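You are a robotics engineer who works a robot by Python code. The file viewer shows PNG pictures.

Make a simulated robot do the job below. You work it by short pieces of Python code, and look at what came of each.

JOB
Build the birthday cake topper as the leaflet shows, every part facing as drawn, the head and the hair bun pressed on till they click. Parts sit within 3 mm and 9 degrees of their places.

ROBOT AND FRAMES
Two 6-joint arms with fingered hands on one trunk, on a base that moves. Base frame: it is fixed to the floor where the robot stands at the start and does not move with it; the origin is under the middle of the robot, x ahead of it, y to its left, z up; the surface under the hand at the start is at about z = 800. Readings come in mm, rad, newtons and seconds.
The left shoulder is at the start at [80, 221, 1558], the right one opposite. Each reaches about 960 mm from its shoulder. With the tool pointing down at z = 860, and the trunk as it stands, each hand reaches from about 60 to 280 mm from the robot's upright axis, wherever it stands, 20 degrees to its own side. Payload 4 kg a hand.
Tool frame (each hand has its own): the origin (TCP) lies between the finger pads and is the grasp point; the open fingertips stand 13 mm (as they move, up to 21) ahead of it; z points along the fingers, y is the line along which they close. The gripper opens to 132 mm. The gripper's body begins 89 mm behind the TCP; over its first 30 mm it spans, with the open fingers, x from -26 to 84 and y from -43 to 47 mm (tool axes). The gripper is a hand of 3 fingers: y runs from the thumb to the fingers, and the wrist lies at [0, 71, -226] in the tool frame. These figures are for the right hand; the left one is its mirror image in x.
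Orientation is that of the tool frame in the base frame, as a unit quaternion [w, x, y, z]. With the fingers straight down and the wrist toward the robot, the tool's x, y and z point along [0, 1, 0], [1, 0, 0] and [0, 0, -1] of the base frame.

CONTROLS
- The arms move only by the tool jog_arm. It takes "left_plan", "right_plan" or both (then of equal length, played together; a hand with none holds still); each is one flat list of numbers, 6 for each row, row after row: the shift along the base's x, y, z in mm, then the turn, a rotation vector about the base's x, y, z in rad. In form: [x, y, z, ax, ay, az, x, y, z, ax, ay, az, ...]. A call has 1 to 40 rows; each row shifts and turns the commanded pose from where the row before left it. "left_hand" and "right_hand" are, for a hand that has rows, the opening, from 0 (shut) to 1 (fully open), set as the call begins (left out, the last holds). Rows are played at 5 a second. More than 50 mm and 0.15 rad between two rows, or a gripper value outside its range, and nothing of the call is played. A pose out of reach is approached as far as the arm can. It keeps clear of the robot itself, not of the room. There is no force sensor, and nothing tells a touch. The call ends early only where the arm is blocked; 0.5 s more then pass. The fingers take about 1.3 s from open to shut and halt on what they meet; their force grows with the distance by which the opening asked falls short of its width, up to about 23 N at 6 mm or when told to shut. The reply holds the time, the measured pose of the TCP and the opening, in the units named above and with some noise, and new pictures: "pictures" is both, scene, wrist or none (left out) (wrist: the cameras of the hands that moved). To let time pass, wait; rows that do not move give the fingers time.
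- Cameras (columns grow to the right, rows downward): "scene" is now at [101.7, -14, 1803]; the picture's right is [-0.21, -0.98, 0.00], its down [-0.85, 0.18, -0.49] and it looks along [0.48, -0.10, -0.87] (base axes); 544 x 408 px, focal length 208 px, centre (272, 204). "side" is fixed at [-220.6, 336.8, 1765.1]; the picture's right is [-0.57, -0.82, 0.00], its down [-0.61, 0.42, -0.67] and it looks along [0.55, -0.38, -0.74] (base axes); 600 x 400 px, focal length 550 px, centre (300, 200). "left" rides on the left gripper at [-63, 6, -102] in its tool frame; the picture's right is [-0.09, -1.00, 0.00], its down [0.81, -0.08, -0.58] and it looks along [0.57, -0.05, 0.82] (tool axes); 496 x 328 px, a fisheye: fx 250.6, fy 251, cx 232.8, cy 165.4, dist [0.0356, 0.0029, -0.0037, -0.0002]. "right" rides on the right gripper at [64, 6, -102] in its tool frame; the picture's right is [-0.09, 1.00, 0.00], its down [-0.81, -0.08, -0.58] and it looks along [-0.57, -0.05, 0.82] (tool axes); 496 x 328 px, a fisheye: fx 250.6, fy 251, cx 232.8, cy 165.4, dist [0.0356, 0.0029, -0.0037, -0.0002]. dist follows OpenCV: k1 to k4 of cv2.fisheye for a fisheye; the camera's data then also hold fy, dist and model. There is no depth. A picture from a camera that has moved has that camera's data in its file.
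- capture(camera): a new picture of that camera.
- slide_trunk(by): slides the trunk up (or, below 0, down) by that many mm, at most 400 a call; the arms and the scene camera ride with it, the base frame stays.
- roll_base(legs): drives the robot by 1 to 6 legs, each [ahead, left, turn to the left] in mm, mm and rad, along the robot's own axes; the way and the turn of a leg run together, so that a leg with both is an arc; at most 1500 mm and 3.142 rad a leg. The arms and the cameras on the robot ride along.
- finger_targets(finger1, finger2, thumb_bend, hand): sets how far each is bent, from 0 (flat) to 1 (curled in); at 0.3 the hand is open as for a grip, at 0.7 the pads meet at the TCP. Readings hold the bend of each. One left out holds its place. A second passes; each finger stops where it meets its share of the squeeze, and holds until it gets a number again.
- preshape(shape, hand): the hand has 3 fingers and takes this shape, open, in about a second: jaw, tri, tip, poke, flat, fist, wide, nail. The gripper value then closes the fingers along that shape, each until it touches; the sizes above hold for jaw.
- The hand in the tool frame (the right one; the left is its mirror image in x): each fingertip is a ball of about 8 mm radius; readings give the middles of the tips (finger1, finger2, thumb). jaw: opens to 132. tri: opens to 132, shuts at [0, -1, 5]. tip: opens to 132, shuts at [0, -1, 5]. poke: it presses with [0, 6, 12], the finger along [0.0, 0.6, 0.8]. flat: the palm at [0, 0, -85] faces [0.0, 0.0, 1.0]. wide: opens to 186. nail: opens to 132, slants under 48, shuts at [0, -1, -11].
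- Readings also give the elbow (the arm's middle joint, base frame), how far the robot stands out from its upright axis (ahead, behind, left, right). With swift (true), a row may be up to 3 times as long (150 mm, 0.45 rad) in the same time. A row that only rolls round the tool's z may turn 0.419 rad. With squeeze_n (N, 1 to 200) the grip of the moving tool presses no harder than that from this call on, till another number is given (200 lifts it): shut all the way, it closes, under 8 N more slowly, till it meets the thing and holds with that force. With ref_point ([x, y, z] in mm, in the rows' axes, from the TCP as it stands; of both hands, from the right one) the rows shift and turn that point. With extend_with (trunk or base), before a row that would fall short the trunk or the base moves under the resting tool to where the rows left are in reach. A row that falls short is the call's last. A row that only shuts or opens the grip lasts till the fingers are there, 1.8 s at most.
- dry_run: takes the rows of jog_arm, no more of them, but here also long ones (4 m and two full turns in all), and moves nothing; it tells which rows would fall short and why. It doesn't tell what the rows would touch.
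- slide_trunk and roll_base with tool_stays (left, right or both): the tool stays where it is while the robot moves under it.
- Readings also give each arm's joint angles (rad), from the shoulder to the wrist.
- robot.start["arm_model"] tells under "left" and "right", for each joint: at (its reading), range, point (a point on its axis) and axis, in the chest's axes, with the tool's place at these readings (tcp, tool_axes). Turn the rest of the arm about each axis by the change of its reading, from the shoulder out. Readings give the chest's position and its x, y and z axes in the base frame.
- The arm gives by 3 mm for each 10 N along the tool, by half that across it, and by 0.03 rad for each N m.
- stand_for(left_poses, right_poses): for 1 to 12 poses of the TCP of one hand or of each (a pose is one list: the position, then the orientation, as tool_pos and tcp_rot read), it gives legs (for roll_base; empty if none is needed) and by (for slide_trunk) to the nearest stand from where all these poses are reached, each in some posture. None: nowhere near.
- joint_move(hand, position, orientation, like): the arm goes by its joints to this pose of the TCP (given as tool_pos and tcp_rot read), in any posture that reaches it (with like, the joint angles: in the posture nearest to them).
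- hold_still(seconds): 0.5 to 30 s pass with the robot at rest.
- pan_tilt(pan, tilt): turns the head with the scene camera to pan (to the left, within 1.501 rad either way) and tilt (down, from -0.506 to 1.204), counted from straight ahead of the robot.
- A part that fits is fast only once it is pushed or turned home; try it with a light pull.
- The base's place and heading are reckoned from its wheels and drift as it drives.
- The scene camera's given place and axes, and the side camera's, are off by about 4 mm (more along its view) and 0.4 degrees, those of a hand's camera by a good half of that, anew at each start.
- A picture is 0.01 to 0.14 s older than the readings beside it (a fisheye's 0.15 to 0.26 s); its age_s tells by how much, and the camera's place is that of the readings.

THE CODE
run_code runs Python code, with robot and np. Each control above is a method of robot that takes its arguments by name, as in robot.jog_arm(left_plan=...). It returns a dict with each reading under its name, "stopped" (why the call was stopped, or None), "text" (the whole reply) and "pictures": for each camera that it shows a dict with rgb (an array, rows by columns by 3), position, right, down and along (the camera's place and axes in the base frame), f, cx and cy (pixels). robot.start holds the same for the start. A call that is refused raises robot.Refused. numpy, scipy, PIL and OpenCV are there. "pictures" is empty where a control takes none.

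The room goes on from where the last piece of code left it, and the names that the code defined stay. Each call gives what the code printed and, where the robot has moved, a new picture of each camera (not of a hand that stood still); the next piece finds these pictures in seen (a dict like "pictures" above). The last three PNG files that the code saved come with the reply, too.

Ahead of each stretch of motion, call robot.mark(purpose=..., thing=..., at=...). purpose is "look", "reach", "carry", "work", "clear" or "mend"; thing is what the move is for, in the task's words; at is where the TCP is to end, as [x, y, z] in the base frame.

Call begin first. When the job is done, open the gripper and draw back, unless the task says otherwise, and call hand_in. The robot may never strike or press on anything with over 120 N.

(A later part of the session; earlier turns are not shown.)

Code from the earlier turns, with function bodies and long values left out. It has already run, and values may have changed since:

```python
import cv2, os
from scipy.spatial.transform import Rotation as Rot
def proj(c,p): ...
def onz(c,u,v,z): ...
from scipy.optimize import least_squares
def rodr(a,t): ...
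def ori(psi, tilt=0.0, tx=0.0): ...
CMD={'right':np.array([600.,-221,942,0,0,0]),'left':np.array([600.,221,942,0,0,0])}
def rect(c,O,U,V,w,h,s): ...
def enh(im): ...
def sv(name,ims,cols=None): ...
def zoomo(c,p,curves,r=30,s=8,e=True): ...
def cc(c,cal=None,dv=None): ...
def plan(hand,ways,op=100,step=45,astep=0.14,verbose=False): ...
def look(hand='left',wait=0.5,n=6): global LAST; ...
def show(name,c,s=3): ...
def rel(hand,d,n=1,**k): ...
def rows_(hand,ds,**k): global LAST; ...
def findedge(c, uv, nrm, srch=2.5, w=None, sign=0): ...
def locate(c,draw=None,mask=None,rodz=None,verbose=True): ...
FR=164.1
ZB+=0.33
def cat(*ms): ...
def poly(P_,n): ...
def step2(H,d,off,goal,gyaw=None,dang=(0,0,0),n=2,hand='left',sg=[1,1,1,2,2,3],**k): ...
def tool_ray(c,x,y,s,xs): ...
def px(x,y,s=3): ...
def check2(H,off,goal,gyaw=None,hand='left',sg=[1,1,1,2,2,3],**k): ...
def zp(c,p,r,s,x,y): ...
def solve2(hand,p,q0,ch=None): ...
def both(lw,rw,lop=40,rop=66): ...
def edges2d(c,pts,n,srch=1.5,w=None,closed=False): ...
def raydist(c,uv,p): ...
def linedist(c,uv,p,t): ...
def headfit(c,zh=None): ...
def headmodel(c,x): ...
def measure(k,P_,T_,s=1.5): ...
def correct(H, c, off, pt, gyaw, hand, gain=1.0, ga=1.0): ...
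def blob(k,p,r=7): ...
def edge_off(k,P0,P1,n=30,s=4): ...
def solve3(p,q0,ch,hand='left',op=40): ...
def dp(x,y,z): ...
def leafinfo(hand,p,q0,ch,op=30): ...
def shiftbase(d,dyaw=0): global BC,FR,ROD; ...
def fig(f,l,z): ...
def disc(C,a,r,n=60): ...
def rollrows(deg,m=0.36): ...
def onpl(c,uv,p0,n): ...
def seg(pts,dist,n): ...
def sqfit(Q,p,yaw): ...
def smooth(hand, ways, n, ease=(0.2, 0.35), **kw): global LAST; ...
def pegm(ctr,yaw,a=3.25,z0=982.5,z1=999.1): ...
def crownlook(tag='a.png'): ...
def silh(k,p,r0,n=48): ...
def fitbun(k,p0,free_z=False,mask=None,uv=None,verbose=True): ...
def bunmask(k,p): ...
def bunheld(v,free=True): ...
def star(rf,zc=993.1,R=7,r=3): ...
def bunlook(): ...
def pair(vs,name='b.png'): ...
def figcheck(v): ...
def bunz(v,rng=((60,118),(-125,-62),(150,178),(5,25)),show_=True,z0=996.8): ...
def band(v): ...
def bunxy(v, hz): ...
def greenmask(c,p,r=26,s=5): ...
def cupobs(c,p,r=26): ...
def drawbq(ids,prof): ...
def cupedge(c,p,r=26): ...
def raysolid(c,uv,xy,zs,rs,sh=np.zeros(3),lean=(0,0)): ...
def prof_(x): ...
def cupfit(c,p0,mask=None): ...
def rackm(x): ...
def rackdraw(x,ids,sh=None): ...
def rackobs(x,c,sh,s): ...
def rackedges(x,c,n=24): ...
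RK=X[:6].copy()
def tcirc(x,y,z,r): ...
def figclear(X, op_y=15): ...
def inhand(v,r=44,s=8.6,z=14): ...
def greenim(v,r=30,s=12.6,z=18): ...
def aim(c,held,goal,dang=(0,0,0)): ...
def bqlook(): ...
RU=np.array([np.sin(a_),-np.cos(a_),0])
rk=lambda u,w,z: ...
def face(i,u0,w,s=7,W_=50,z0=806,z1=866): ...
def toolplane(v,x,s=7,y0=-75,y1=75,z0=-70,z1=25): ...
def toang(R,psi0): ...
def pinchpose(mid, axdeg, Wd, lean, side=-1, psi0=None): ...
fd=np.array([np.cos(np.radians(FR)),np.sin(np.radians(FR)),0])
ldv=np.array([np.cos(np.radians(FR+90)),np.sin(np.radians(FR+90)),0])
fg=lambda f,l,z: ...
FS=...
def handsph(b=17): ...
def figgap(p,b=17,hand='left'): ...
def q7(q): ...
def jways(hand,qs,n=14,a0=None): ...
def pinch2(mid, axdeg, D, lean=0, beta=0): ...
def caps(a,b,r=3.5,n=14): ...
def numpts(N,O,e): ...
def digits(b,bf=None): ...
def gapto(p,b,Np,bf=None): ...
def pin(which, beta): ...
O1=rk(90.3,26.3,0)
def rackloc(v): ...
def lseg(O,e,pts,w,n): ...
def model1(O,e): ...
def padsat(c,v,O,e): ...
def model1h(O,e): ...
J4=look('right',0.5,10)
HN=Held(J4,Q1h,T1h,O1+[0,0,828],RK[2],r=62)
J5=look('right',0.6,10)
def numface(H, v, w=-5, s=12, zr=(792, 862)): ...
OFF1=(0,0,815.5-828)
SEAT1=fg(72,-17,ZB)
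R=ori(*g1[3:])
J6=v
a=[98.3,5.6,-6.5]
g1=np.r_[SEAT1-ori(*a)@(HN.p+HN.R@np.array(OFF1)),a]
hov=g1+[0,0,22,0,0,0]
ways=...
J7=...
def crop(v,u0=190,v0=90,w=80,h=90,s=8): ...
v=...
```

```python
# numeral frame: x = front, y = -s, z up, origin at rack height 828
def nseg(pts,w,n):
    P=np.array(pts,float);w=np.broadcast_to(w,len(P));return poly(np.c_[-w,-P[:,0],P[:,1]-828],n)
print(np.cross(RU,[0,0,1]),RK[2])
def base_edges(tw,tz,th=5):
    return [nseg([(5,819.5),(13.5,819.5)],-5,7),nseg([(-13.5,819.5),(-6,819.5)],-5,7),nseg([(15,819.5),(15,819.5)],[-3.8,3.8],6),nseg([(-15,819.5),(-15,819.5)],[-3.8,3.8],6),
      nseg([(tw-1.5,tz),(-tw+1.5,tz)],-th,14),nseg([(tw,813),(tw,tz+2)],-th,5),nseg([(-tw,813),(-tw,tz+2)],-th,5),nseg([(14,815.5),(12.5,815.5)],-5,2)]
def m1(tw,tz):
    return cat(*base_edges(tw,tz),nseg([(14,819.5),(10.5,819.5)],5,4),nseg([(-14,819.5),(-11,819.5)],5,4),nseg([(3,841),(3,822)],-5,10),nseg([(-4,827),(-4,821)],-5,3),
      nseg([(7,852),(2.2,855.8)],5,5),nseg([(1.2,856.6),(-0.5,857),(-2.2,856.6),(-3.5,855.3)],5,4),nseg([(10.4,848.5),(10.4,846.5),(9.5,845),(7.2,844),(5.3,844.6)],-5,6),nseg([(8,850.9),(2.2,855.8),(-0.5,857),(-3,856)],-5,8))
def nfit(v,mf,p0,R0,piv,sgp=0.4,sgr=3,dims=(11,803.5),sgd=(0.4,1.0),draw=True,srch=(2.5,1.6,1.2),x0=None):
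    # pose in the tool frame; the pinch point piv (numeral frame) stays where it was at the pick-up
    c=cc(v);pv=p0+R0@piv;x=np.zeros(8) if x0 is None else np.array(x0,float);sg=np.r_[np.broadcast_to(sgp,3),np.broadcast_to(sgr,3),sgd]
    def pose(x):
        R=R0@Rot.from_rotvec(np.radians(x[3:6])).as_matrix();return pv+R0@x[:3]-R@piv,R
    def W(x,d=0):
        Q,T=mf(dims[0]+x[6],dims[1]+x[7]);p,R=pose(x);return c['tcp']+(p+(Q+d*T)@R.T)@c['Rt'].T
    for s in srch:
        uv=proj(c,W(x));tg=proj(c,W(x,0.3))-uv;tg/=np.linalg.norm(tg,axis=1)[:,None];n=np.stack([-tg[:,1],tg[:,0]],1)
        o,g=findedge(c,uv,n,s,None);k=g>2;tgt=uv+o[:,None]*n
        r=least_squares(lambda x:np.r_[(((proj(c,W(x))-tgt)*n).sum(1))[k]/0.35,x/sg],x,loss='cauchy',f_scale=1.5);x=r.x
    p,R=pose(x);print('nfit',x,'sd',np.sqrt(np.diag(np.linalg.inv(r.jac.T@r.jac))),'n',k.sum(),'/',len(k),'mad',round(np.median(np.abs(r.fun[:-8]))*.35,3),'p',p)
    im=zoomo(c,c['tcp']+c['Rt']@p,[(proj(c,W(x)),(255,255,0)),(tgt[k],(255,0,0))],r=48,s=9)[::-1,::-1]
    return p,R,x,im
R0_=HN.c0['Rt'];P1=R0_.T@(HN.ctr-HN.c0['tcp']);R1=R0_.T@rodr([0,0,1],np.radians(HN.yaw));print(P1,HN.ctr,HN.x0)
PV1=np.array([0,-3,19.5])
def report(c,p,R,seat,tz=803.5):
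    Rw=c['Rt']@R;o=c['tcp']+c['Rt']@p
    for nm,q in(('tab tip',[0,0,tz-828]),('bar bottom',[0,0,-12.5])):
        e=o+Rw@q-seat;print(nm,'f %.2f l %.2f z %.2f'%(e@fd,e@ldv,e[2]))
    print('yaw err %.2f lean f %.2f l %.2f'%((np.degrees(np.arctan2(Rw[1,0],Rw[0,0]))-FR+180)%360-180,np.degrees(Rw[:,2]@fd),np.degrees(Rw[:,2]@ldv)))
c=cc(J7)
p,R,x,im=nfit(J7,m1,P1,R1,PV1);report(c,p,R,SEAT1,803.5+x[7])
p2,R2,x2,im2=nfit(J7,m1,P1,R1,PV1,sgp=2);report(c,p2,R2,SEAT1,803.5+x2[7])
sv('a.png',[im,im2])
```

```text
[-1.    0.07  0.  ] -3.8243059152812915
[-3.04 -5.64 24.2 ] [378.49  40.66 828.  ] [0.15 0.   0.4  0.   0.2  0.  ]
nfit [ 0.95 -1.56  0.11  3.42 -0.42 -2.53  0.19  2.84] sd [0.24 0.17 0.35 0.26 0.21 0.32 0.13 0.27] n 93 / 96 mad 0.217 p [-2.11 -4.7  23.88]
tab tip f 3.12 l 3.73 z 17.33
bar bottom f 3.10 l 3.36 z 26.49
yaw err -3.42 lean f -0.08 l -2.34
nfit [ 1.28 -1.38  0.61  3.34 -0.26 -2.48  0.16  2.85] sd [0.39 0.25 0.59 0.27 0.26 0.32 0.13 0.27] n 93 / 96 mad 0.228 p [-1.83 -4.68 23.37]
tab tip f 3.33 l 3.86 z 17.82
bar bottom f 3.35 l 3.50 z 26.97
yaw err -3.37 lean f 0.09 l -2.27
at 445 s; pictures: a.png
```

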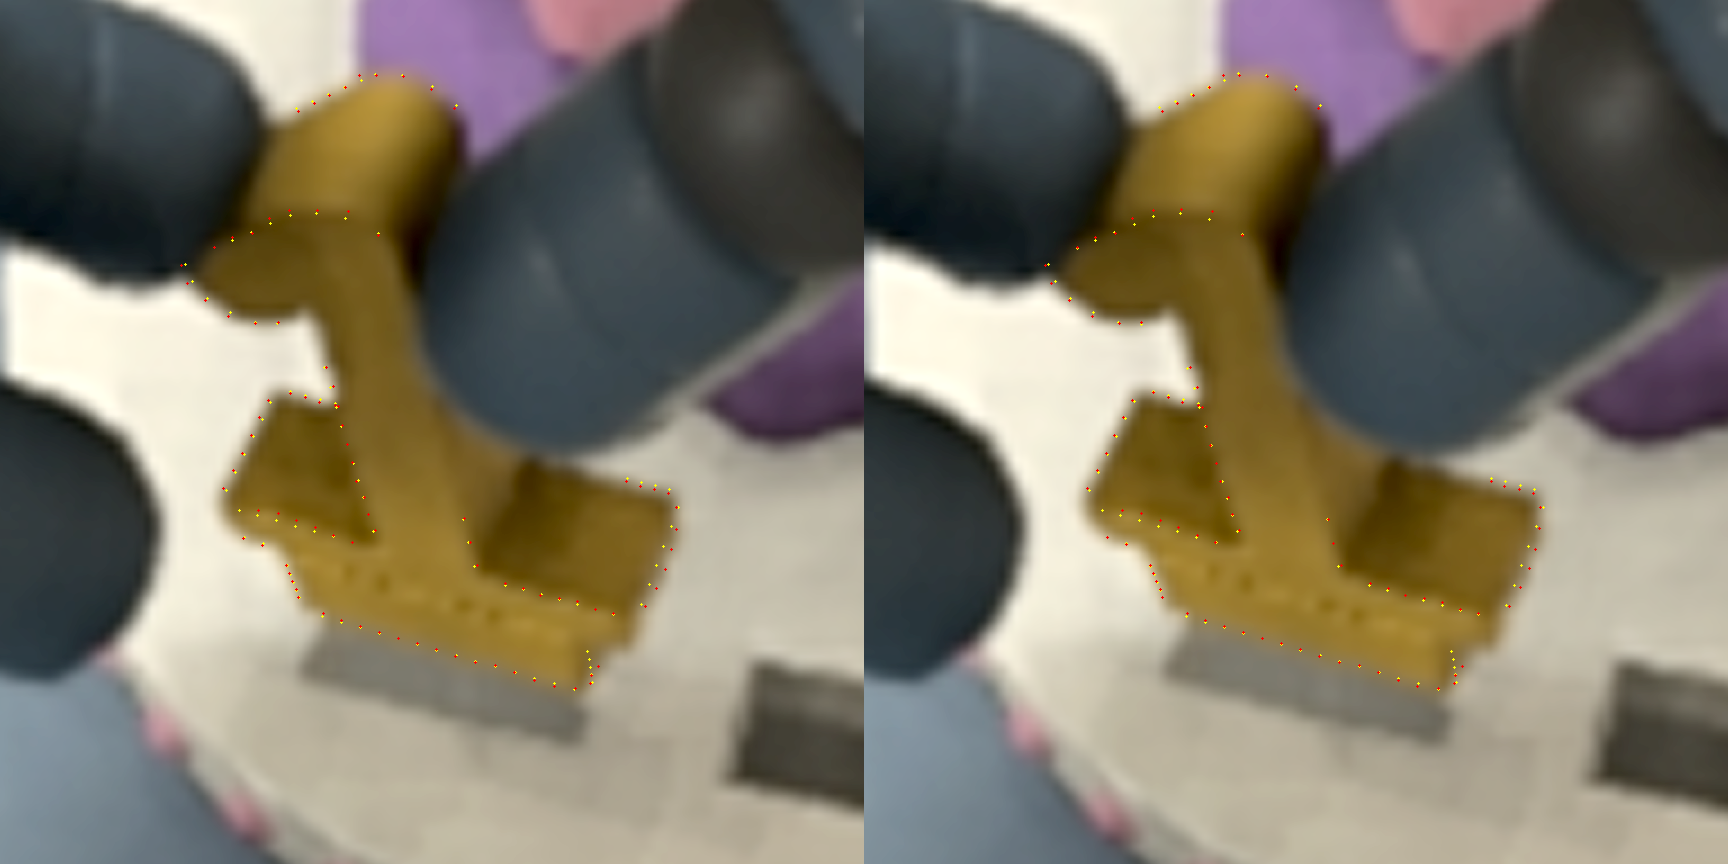

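```python
class NP: pass
H1=NP();H1.p,H1.R=p,R;X1=x
def ncorr(H,c,seat,dz,off=(0,0,-21.7),leanl=0.,leanf=0.,gain=1.):
    # commanded pose that puts the tab tip on the slot's axis, with the bar dz above its seat
    Rw=c['Rt']@H.R;Rg=rodr(np.cross([0,0,1],ldv),np.radians(leanl))@rodr(np.cross([0,0,1],fd),np.radians(leanf))@rodr([0,0,1],np.radians(FR));dR=Rg@Rw.T
    a=toang(dR@ori(*CMD['right'][3:]),CMD['right'][3]);arm=c['Rt']@(H.p+H.R@np.array(off,float))
    e=seat+[0,0,dz+off[2]+12.5]-(c['tcp']+arm);e[:2]*=gain
    act=np.r_[c['tcp']+e-(dR@arm-arm),toang(dR@c['Rt'],a[0])]
    return np.r_[CMD['right'][:3]+e-(dR@arm-arm),a],act
for ll in (0,-1.2,-2.3):
    n_,act=ncorr(H1,c,SEAT1,0,leanl=ll);print(ll,n_,act,figgap(act,15,'right'))
n_,act=ncorr(H1,c,SEAT1,12.5,leanl=-1.5);print(n_,figgap(act,15,'right'))
```

```text
0 [ 547.77 -354.83  853.    101.49    6.63   -8.62] [ 546.44 -356.66  855.55  101.18    6.58   -8.89] (3.5, 23, 4)
-1.2 [ 548.03 -353.91  853.02  101.61    6.08   -7.55] [ 546.7  -355.74  855.57  101.3     6.03   -7.82] (5.1, 23, 4)
-2.3 [ 548.27 -353.07  853.02  101.71    5.57   -6.57] [ 546.94 -354.9   855.57  101.4     5.53   -6.83] (6.7, 23, 4)
[ 548.09 -353.68  865.52  101.64    5.94   -7.28] (6.8, 23, 4)
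at 445 s; pictures: none, as the robot has not moved
```

```python
smooth('right',[n_],4)
def nlook(mf,P0,R0,PV,seat,H,x0=None,**k):
    v=look('right',0.5,8);dr=[];c=locate(v,dr)
    p,R,x,im=nfit(v,mf,P0,R0,PV,x0=x0,**k);H.p,H.R,H.x=p,R,x;report(c,p,R,seat,k.get('dims',(11,803.5))[1]+x[7])
    sv('a.png',[dr[0],im]);return v,c
J8,c=nlook(m1,P1,R1,PV1,SEAT1,H1,x0=X1)
```

```text
max row 4.3 0.018
t 446.1 stop None pos [546.1, -355.2, 868.6] dpos [-1.99 -1.52  3.08] drot [ 0.53  0.18 -0.12] open 18.2 chest [138.0, -125.0, 1584.0] q [-0.17 -0.14  1.5  -0.58 -1.26 -1.49]
look [ 545.18 -354.93  868.92] d [-2.92 -1.24  3.39] drot [ 0.56  0.24 -0.2 ] open 18.2 tips [[11.8, 19.0, 5.3], [-12.8, 10.9, 3.3], [-0.1, -13.4, 4.1]] chest z 1584.0
locate [ 1.41  0.02 -1.14  0.03  0.03 -0.06] sd [0.17 0.26 0.23] n 85 mad 0.133 tcp [ 546.56 -354.93  867.76]
nfit [ 0.86 -1.67 -0.04  3.55 -0.4  -2.14  0.24 -0.54] sd [0.23 0.16 0.32 0.27 0.22 0.34 0.15 0.3 ] n 91 / 96 mad 0.233 p [-2.23 -4.71 24.04]
tab tip f 0.44 l -0.68 z -0.51
bar bottom f 0.40 l -0.98 z 12.02
yaw err 0.41 lean f -0.22 l -1.36
at 447 s; pictures: scene, right, side, a.png
```

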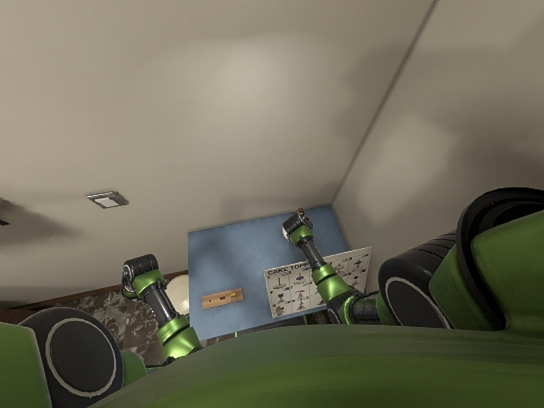

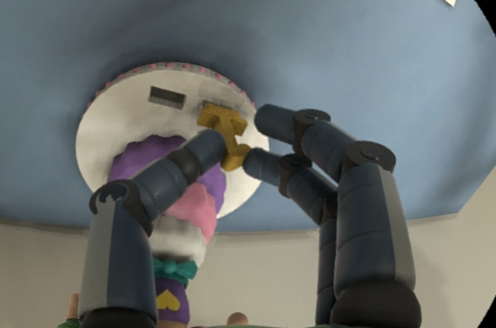

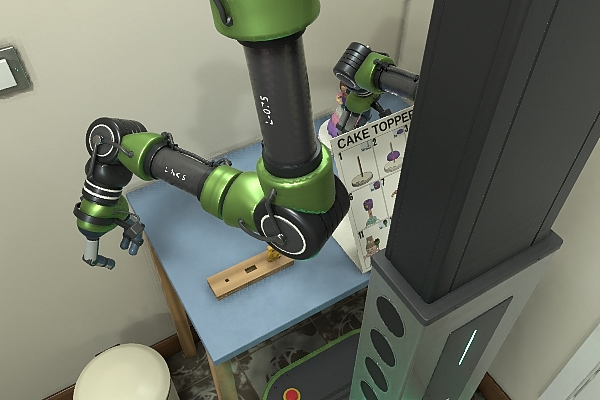

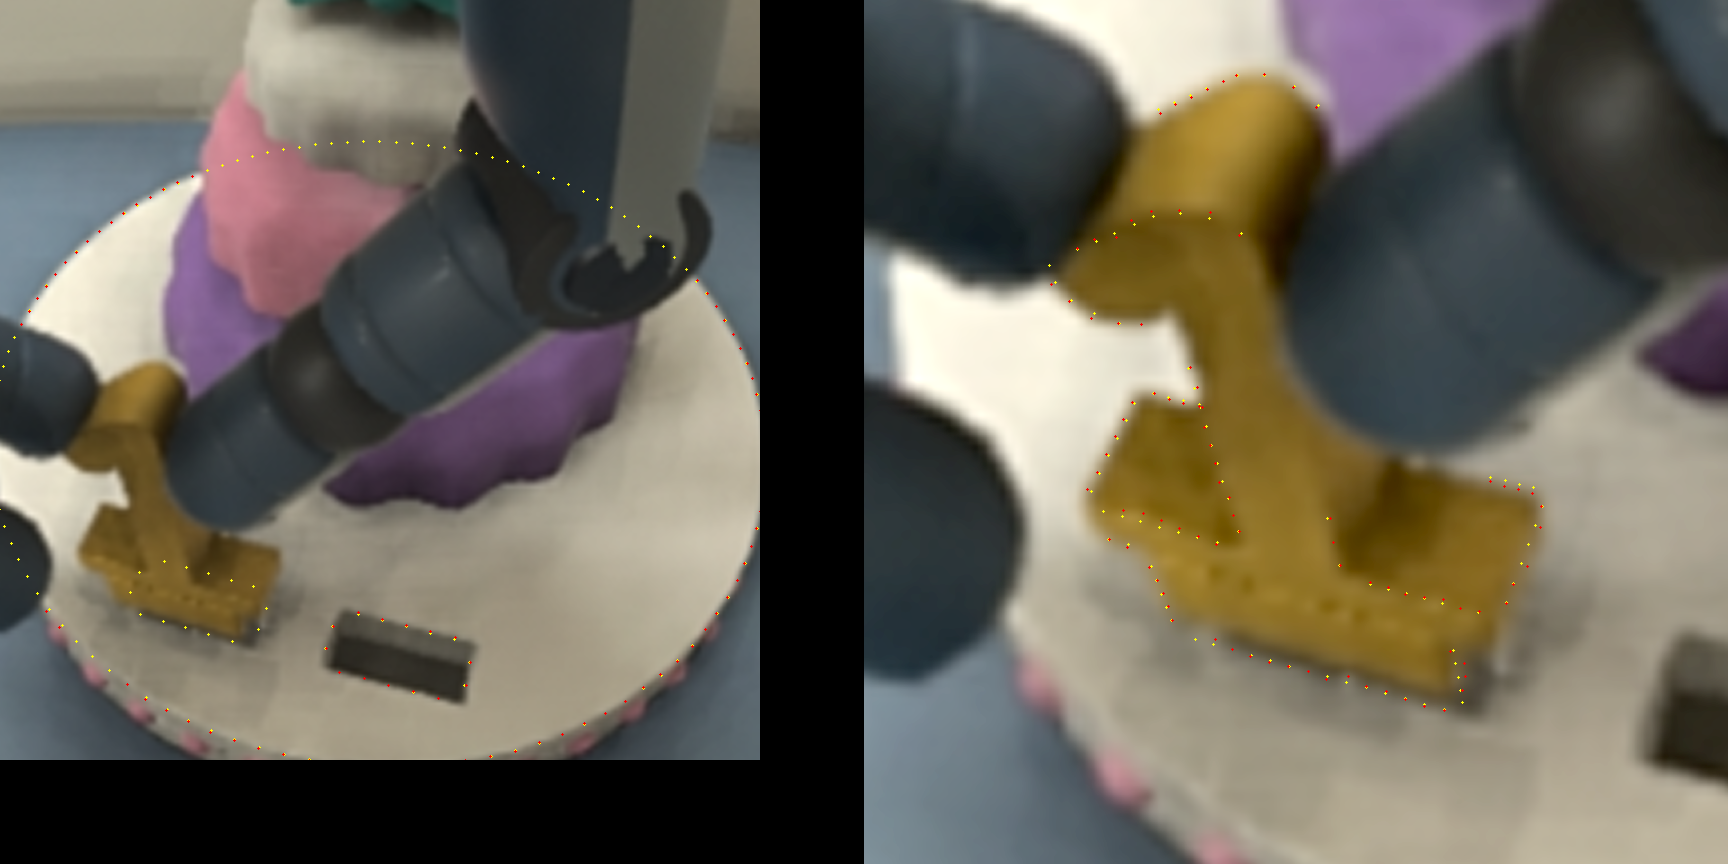

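```python
D1=dict(dims=(11.1,806.3),sgd=(0.1,0.15),srch=(1.3,1.0))
x0=X1.copy();x0[6:]=0
p,R,x,im=nfit(J8,m1,P1,R1,PV1,x0=x0,**D1);H1.p,H1.R,H1.x=p,R,x;report(c,p,R,SEAT1,806.3)
def slotview(c,H=None,l0=-17,w=44,s=20,z=ZB):
    # picture laid onto the base's top; up = back, right = +l
    O=fg(72-w/2*0.6,l0-w/2,z);im=rect(c,O,ldv,fd,w,w*0.6,s);im=enh(im).copy()
    def pt(P): d=onz(c,*proj(c,P),z)-O;return int(round(d@ldv*s)),int(round(d@fd*s))
    for l in (-17,17):
        cs=[pt(fg(72+a*5.3,l+b*11.3,ZB)) for a,b in((1,1),(1,-1),(-1,-1),(-1,1))]
        for i in range(4):
            for t in np.linspace(0,1,9): cv2.circle(im,tuple(int(round(u)) for u in np.array(cs[i])*(1-t)+np.array(cs[(i+1)%4])*t),2,(255,0,0),-1)
    if H is not None:
        for q in [(5,a*11,zz-828) for a in(-1,1) for zz in(806.3,815.5)]: cv2.circle(im,pt(c['tcp']+c['Rt']@(H.p+H.R@np.array(q))),3,(0,0,255),-1)
    return im
sv('a.png',[slotview(c,H1),slotview(c,None,17),slotview(cc(J7),None),slotview(cc(J7),None,17)],2)
```

```text
nfit [ 0.82 -1.65 -0.07  3.36 -0.52 -1.98 -0.03 -0.01] sd [0.23 0.15 0.31 0.25 0.19 0.32 0.08 0.13] n 86 / 96 mad 0.204 p [-2.25 -4.68 24.09]
tab tip f 0.47 l -0.87 z 2.78
bar bottom f 0.42 l -1.06 z 11.98
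yaw err 0.57 lean f -0.34 l -1.17
at 447 s; pictures: a.png
```

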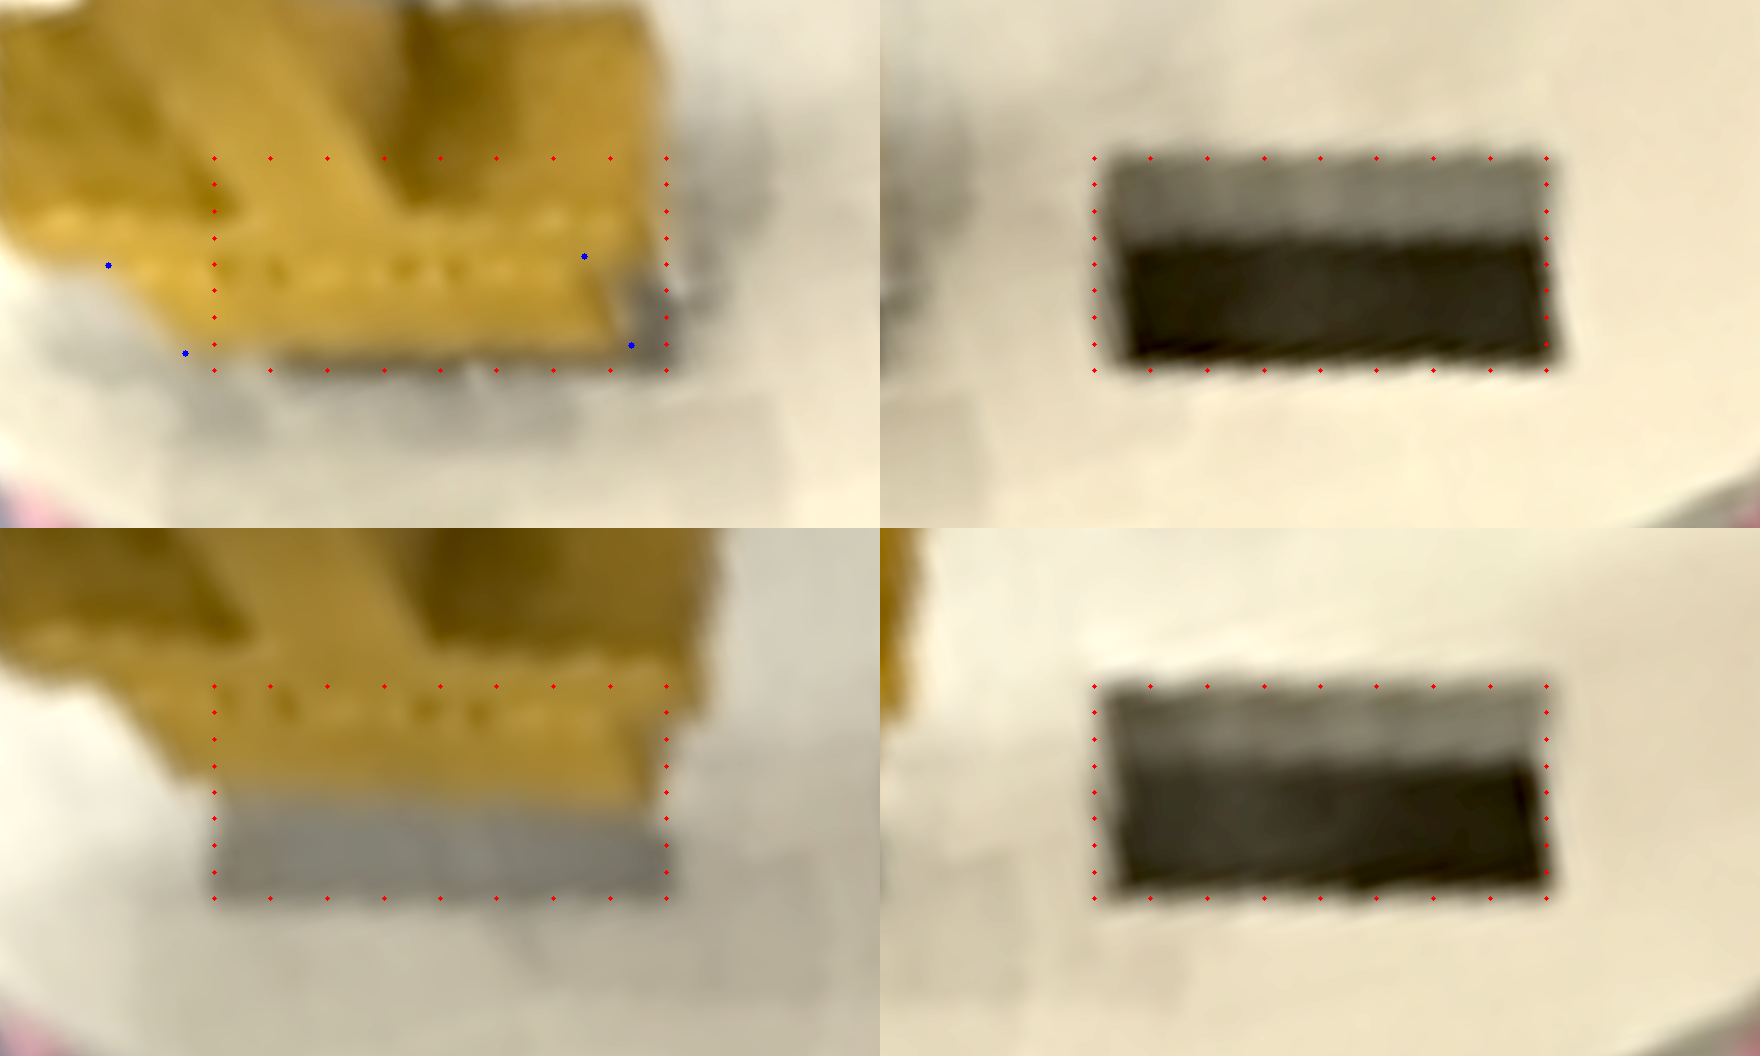

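```python
d=-0.5*fd+1.3*ldv+[0,0,-1.3]
rel('right',(*d,-0.4,0,0),n=1)
J9,c=nlook(m1,P1,R1,PV1,SEAT1,H1,x0=H1.x,**D1)
sv('b.png',[slotview(c,H1),slotview(c,None,17)])
```

```text
t 447.1 stop None pos [545.3, -356.7, 867.8] dpos [-2.92 -1.63  3.58] drot [0.53 0.18 0.28] open 18.2 chest [138.1, -124.9, 1584.0] q [-0.16 -0.14  1.5  -0.58 -1.25 -1.49]
look [ 544.9  -356.69  867.43] d [-3.32 -1.62  3.21] drot [0.53 0.21 0.21] open 18.2 tips [[11.8, 19.0, 5.3], [-12.8, 10.9, 3.3], [-0.1, -13.4, 4.1]] chest z 1584.0
locate [ 2.23  0.   -1.2   0.02  0.03 -0.05] sd [0.17 0.26 0.24] n 86 mad 0.124 tcp [ 547.1  -356.72  866.19]
nfit [ 0.85 -1.63 -0.03  3.4  -0.46 -2.25  0.03 -0.03] sd [0.23 0.15 0.32 0.25 0.2  0.32 0.08 0.13] n 90 / 96 mad 0.223 p [-2.22 -4.7  24.04]
tab tip f -0.56 l 0.78 z 1.23
bar bottom f -0.60 l 0.58 z 10.46
yaw err 0.32 lean f -0.25 l -1.24
at 448 s; pictures: scene, side, a.png, b.png
```

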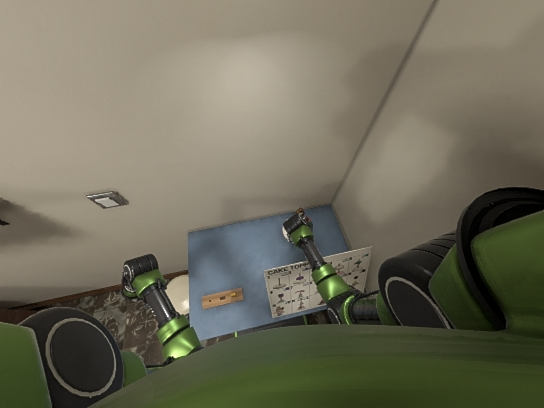

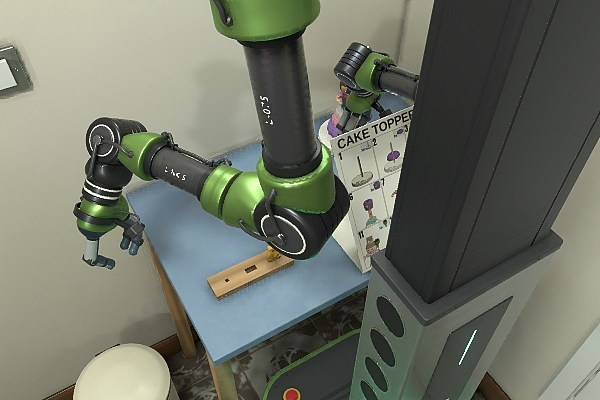

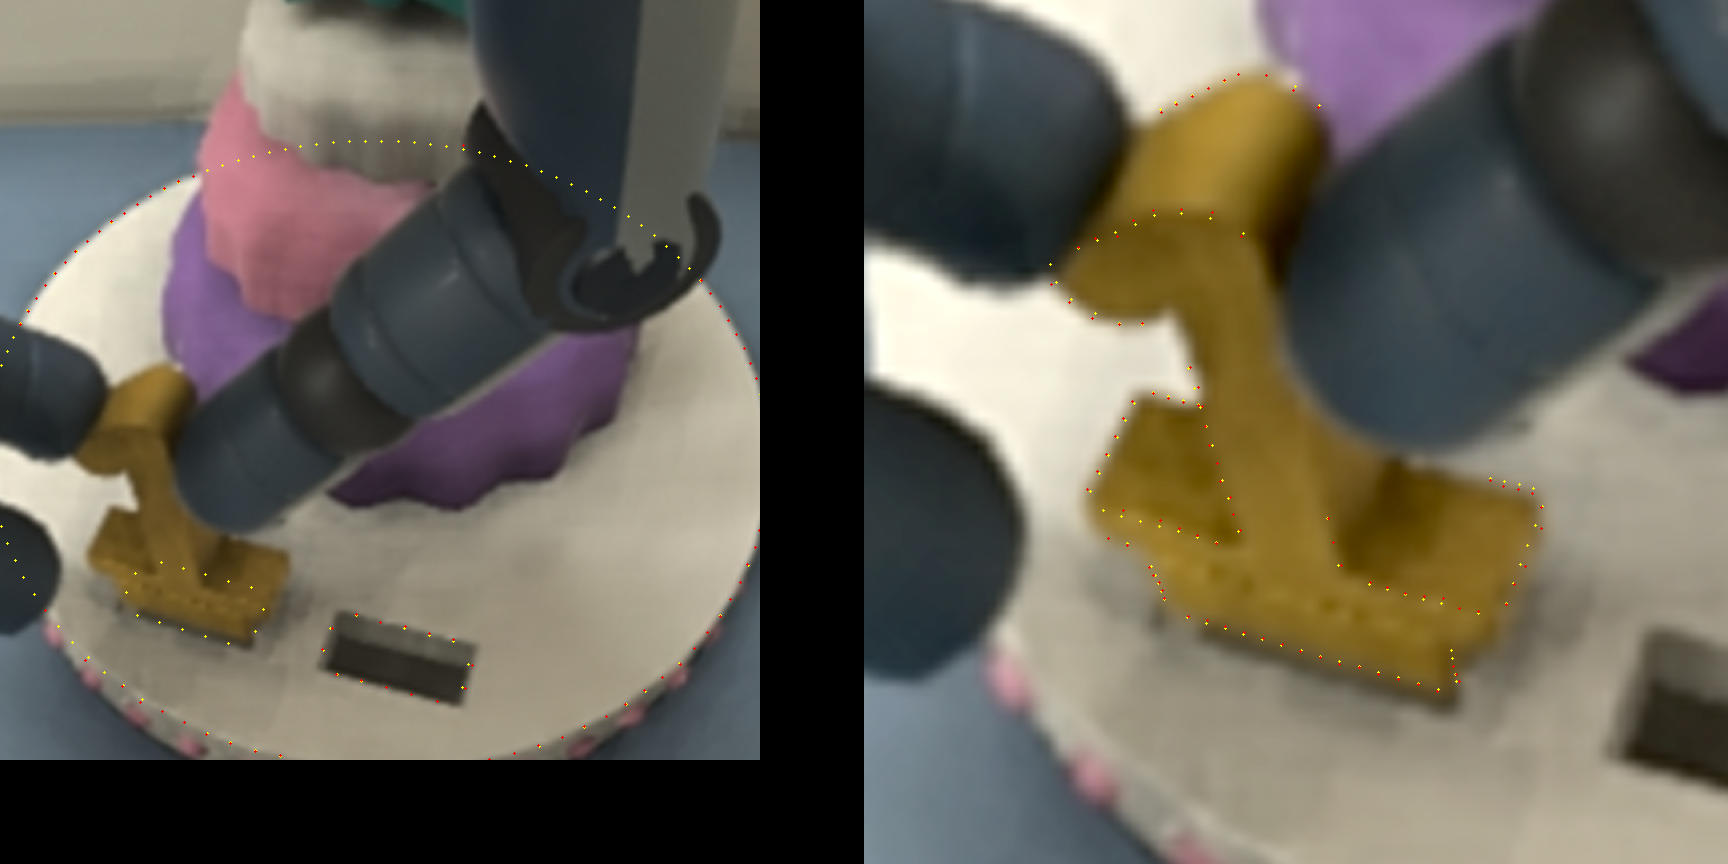

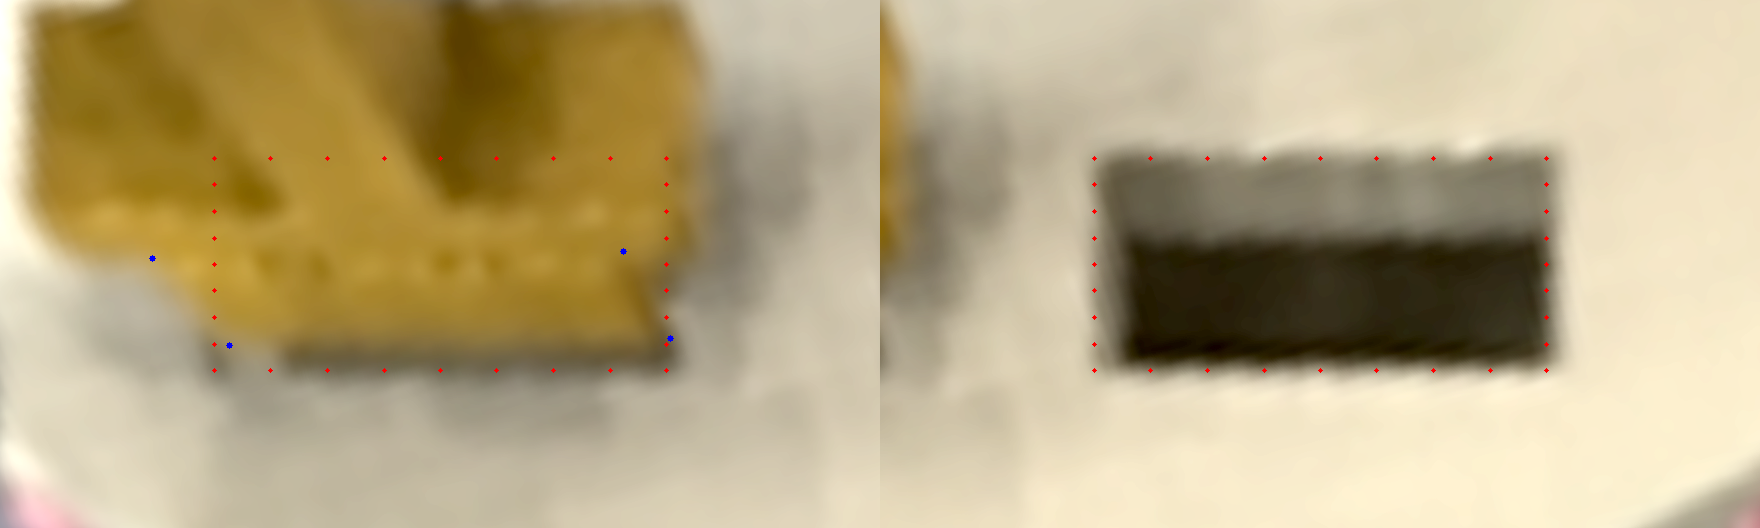

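```python
d=0.45*fd-0.3*ldv
rows_('right',[(*(d+[0,0,-0.8]),),(0,0,-1.5),(0,0,-1.5)])
J10,c=nlook(m1,P1,R1,PV1,SEAT1,H1,x0=H1.x,**D1)
sv('b.png',[slotview(c,H1),slotview(c,None,17)])
```

```text
t 448.4 stop None pos [545.8, -355.6, 864.9] dpos [-2.07 -0.94  4.48] drot [0.53 0.18 0.28] open 18.2 chest [138.1, -124.9, 1584.0] q [-0.16 -0.13  1.49 -0.58 -1.25 -1.48]
look [ 546.1  -356.25  864.64] d [-1.77 -1.59  4.22] drot [0.52 0.27 0.22] open 18.2 tips [[11.8, 19.0, 5.3], [-12.8, 10.9, 3.3], [-0.1, -13.4, 4.1]] chest z 1584.0
locate [ 0.87  0.06 -1.13  0.02  0.03 -0.05] sd [0.16 0.24 0.23] n 83 mad 0.136 tcp [ 546.94 -356.21  863.49]
nfit [ 0.86 -1.4   0.16  3.01 -0.96 -2.63  0.1  -0.07] sd [0.24 0.17 0.35 0.24 0.19 0.34 0.1  0.15] n 81 / 96 mad 0.189 p [-2.01 -4.67 23.86]
tab tip f 0.17 l 0.32 z -1.36
bar bottom f 0.04 l 0.18 z 7.91
yaw err -0.03 lean f -0.82 l -0.88
at 449 s; pictures: scene, side, a.png, b.png
```

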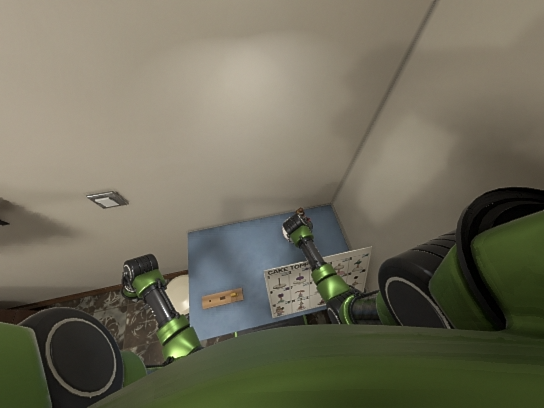

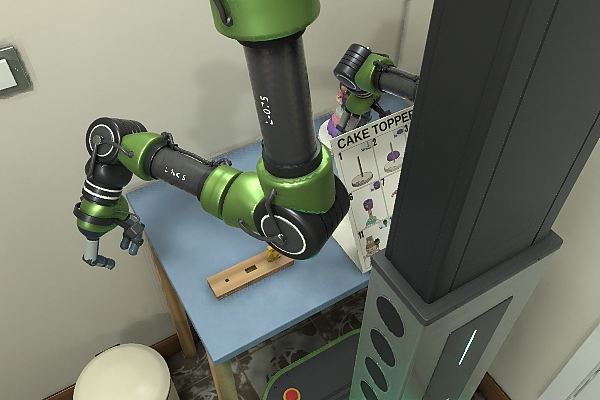

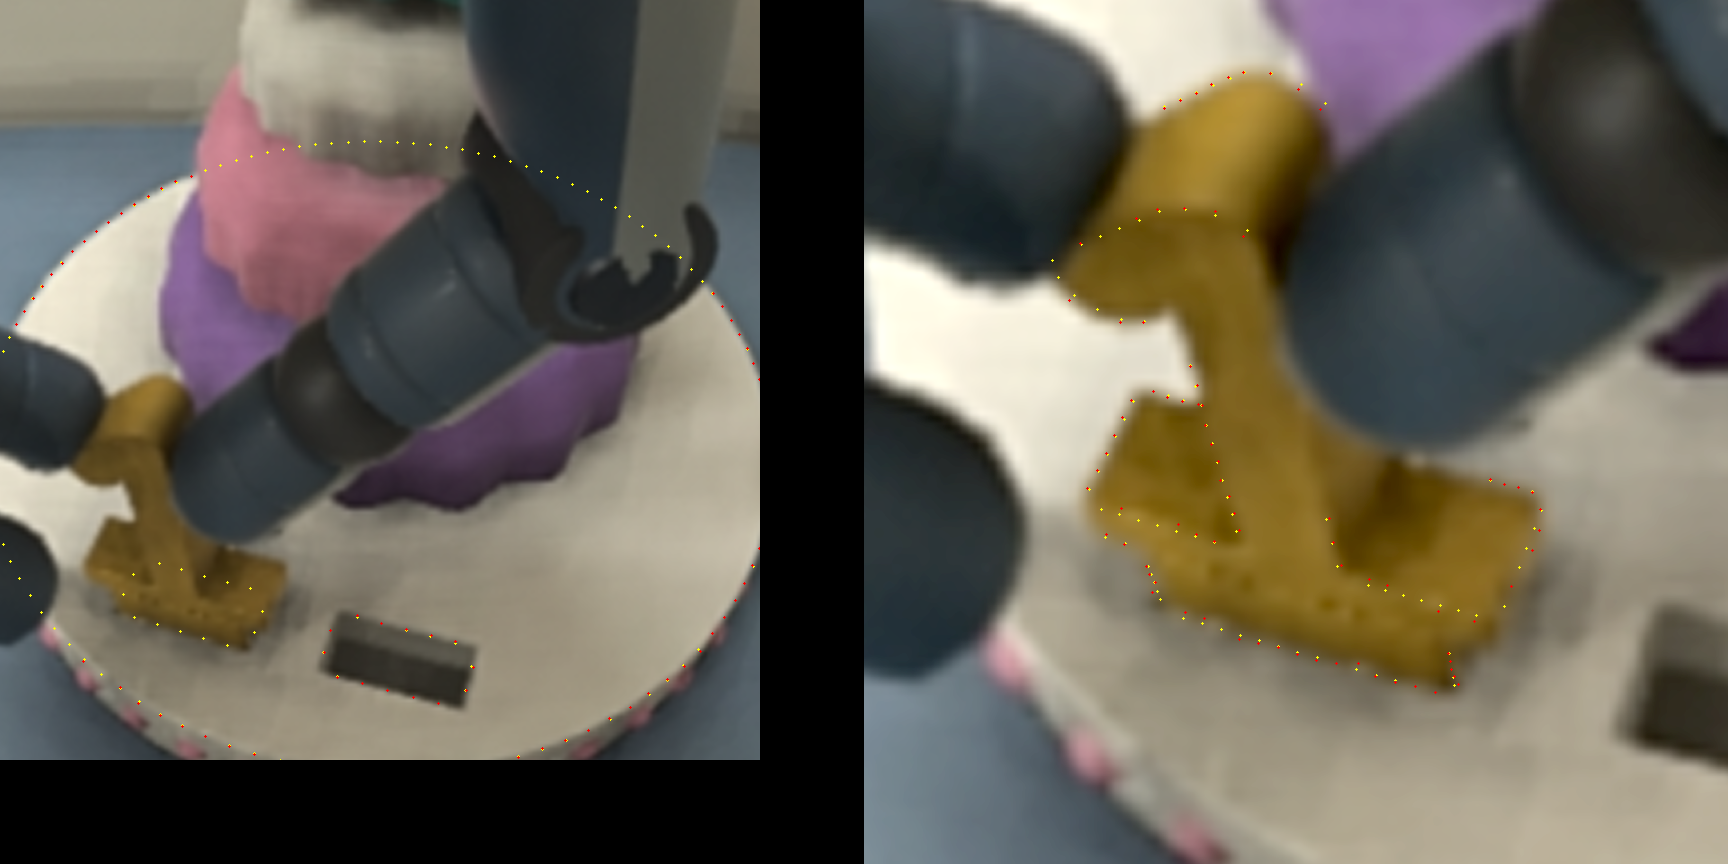

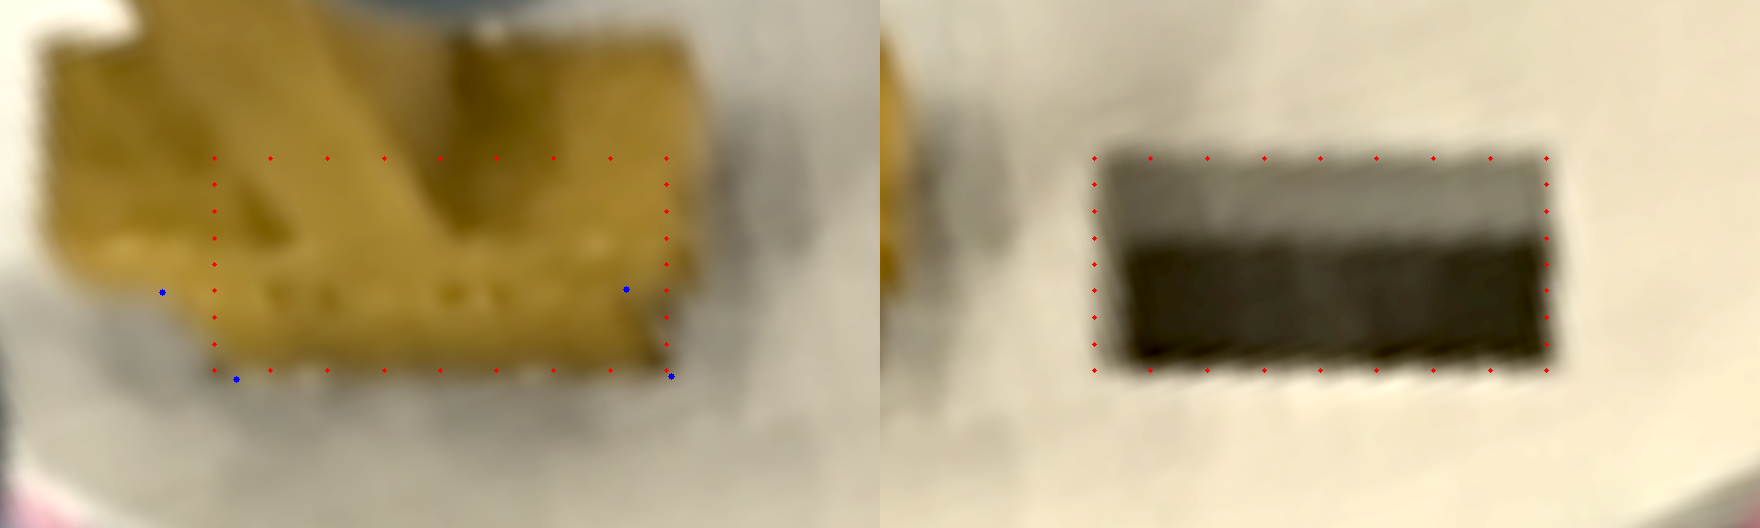

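```python
def m1in(tw,tz):
    e=base_edges(tw,tz)
    return cat(*e[:4],e[7],nseg([(14,819.5),(10.5,819.5)],5,4),nseg([(-14,819.5),(-11,819.5)],5,4),nseg([(3,841),(3,822)],-5,10),nseg([(-4,827),(-4,821)],-5,3),
      nseg([(7,852),(2.2,855.8)],5,5),nseg([(1.2,856.6),(-0.5,857),(-2.2,856.6),(-3.5,855.3)],5,4),nseg([(10.4,848.5),(10.4,846.5),(9.5,845),(7.2,844),(5.3,844.6)],-5,6),nseg([(8,850.9),(2.2,855.8),(-0.5,857),(-3,856)],-5,8))
rows_('right',[(0,0,-1.3)]*3)
J11,c=nlook(m1in,P1,R1,PV1,SEAT1,H1,x0=H1.x,**D1)
sv('b.png',[slotview(c,H1),crop(J11,s=6)])
```

```text
t 449.8 stop None pos [546.3, -353.9, 859.8] dpos [-1.57  0.76  3.28] drot [0.65 0.2  0.17] open 18.2 chest [138.0, -125.0, 1584.0] q [-0.17 -0.13  1.47 -0.58 -1.24 -1.48]
look [ 545.83 -354.7   860.04] d [-2.04 -0.04  3.52] drot [0.54 0.19 0.12] open 18.2 tips [[11.8, 19.0, 5.3], [-12.8, 10.9, 3.3], [-0.1, -13.4, 4.1]] chest z 1584.0
locate [ 1.34 -0.72 -0.93  0.03  0.03 -0.06] sd [0.16 0.26 0.23] n 85 mad 0.14 tcp [ 547.13 -355.44  859.08]
nfit [ 1.13 -1.6   0.27  4.73 -0.65 -2.69  0.    0.  ] sd [0.26 0.17 0.37 0.27 0.22 0.37 0.1  0.15] n 65 / 72 mad 0.262 p [-1.71 -4.92 23.57]
tab tip f 0.18 l 0.54 z -5.45
bar bottom f 0.11 l 0.13 z 3.74
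yaw err -0.22 lean f -0.42 l -2.55
at 450 s; pictures: scene, right, side, a.png, b.png
```

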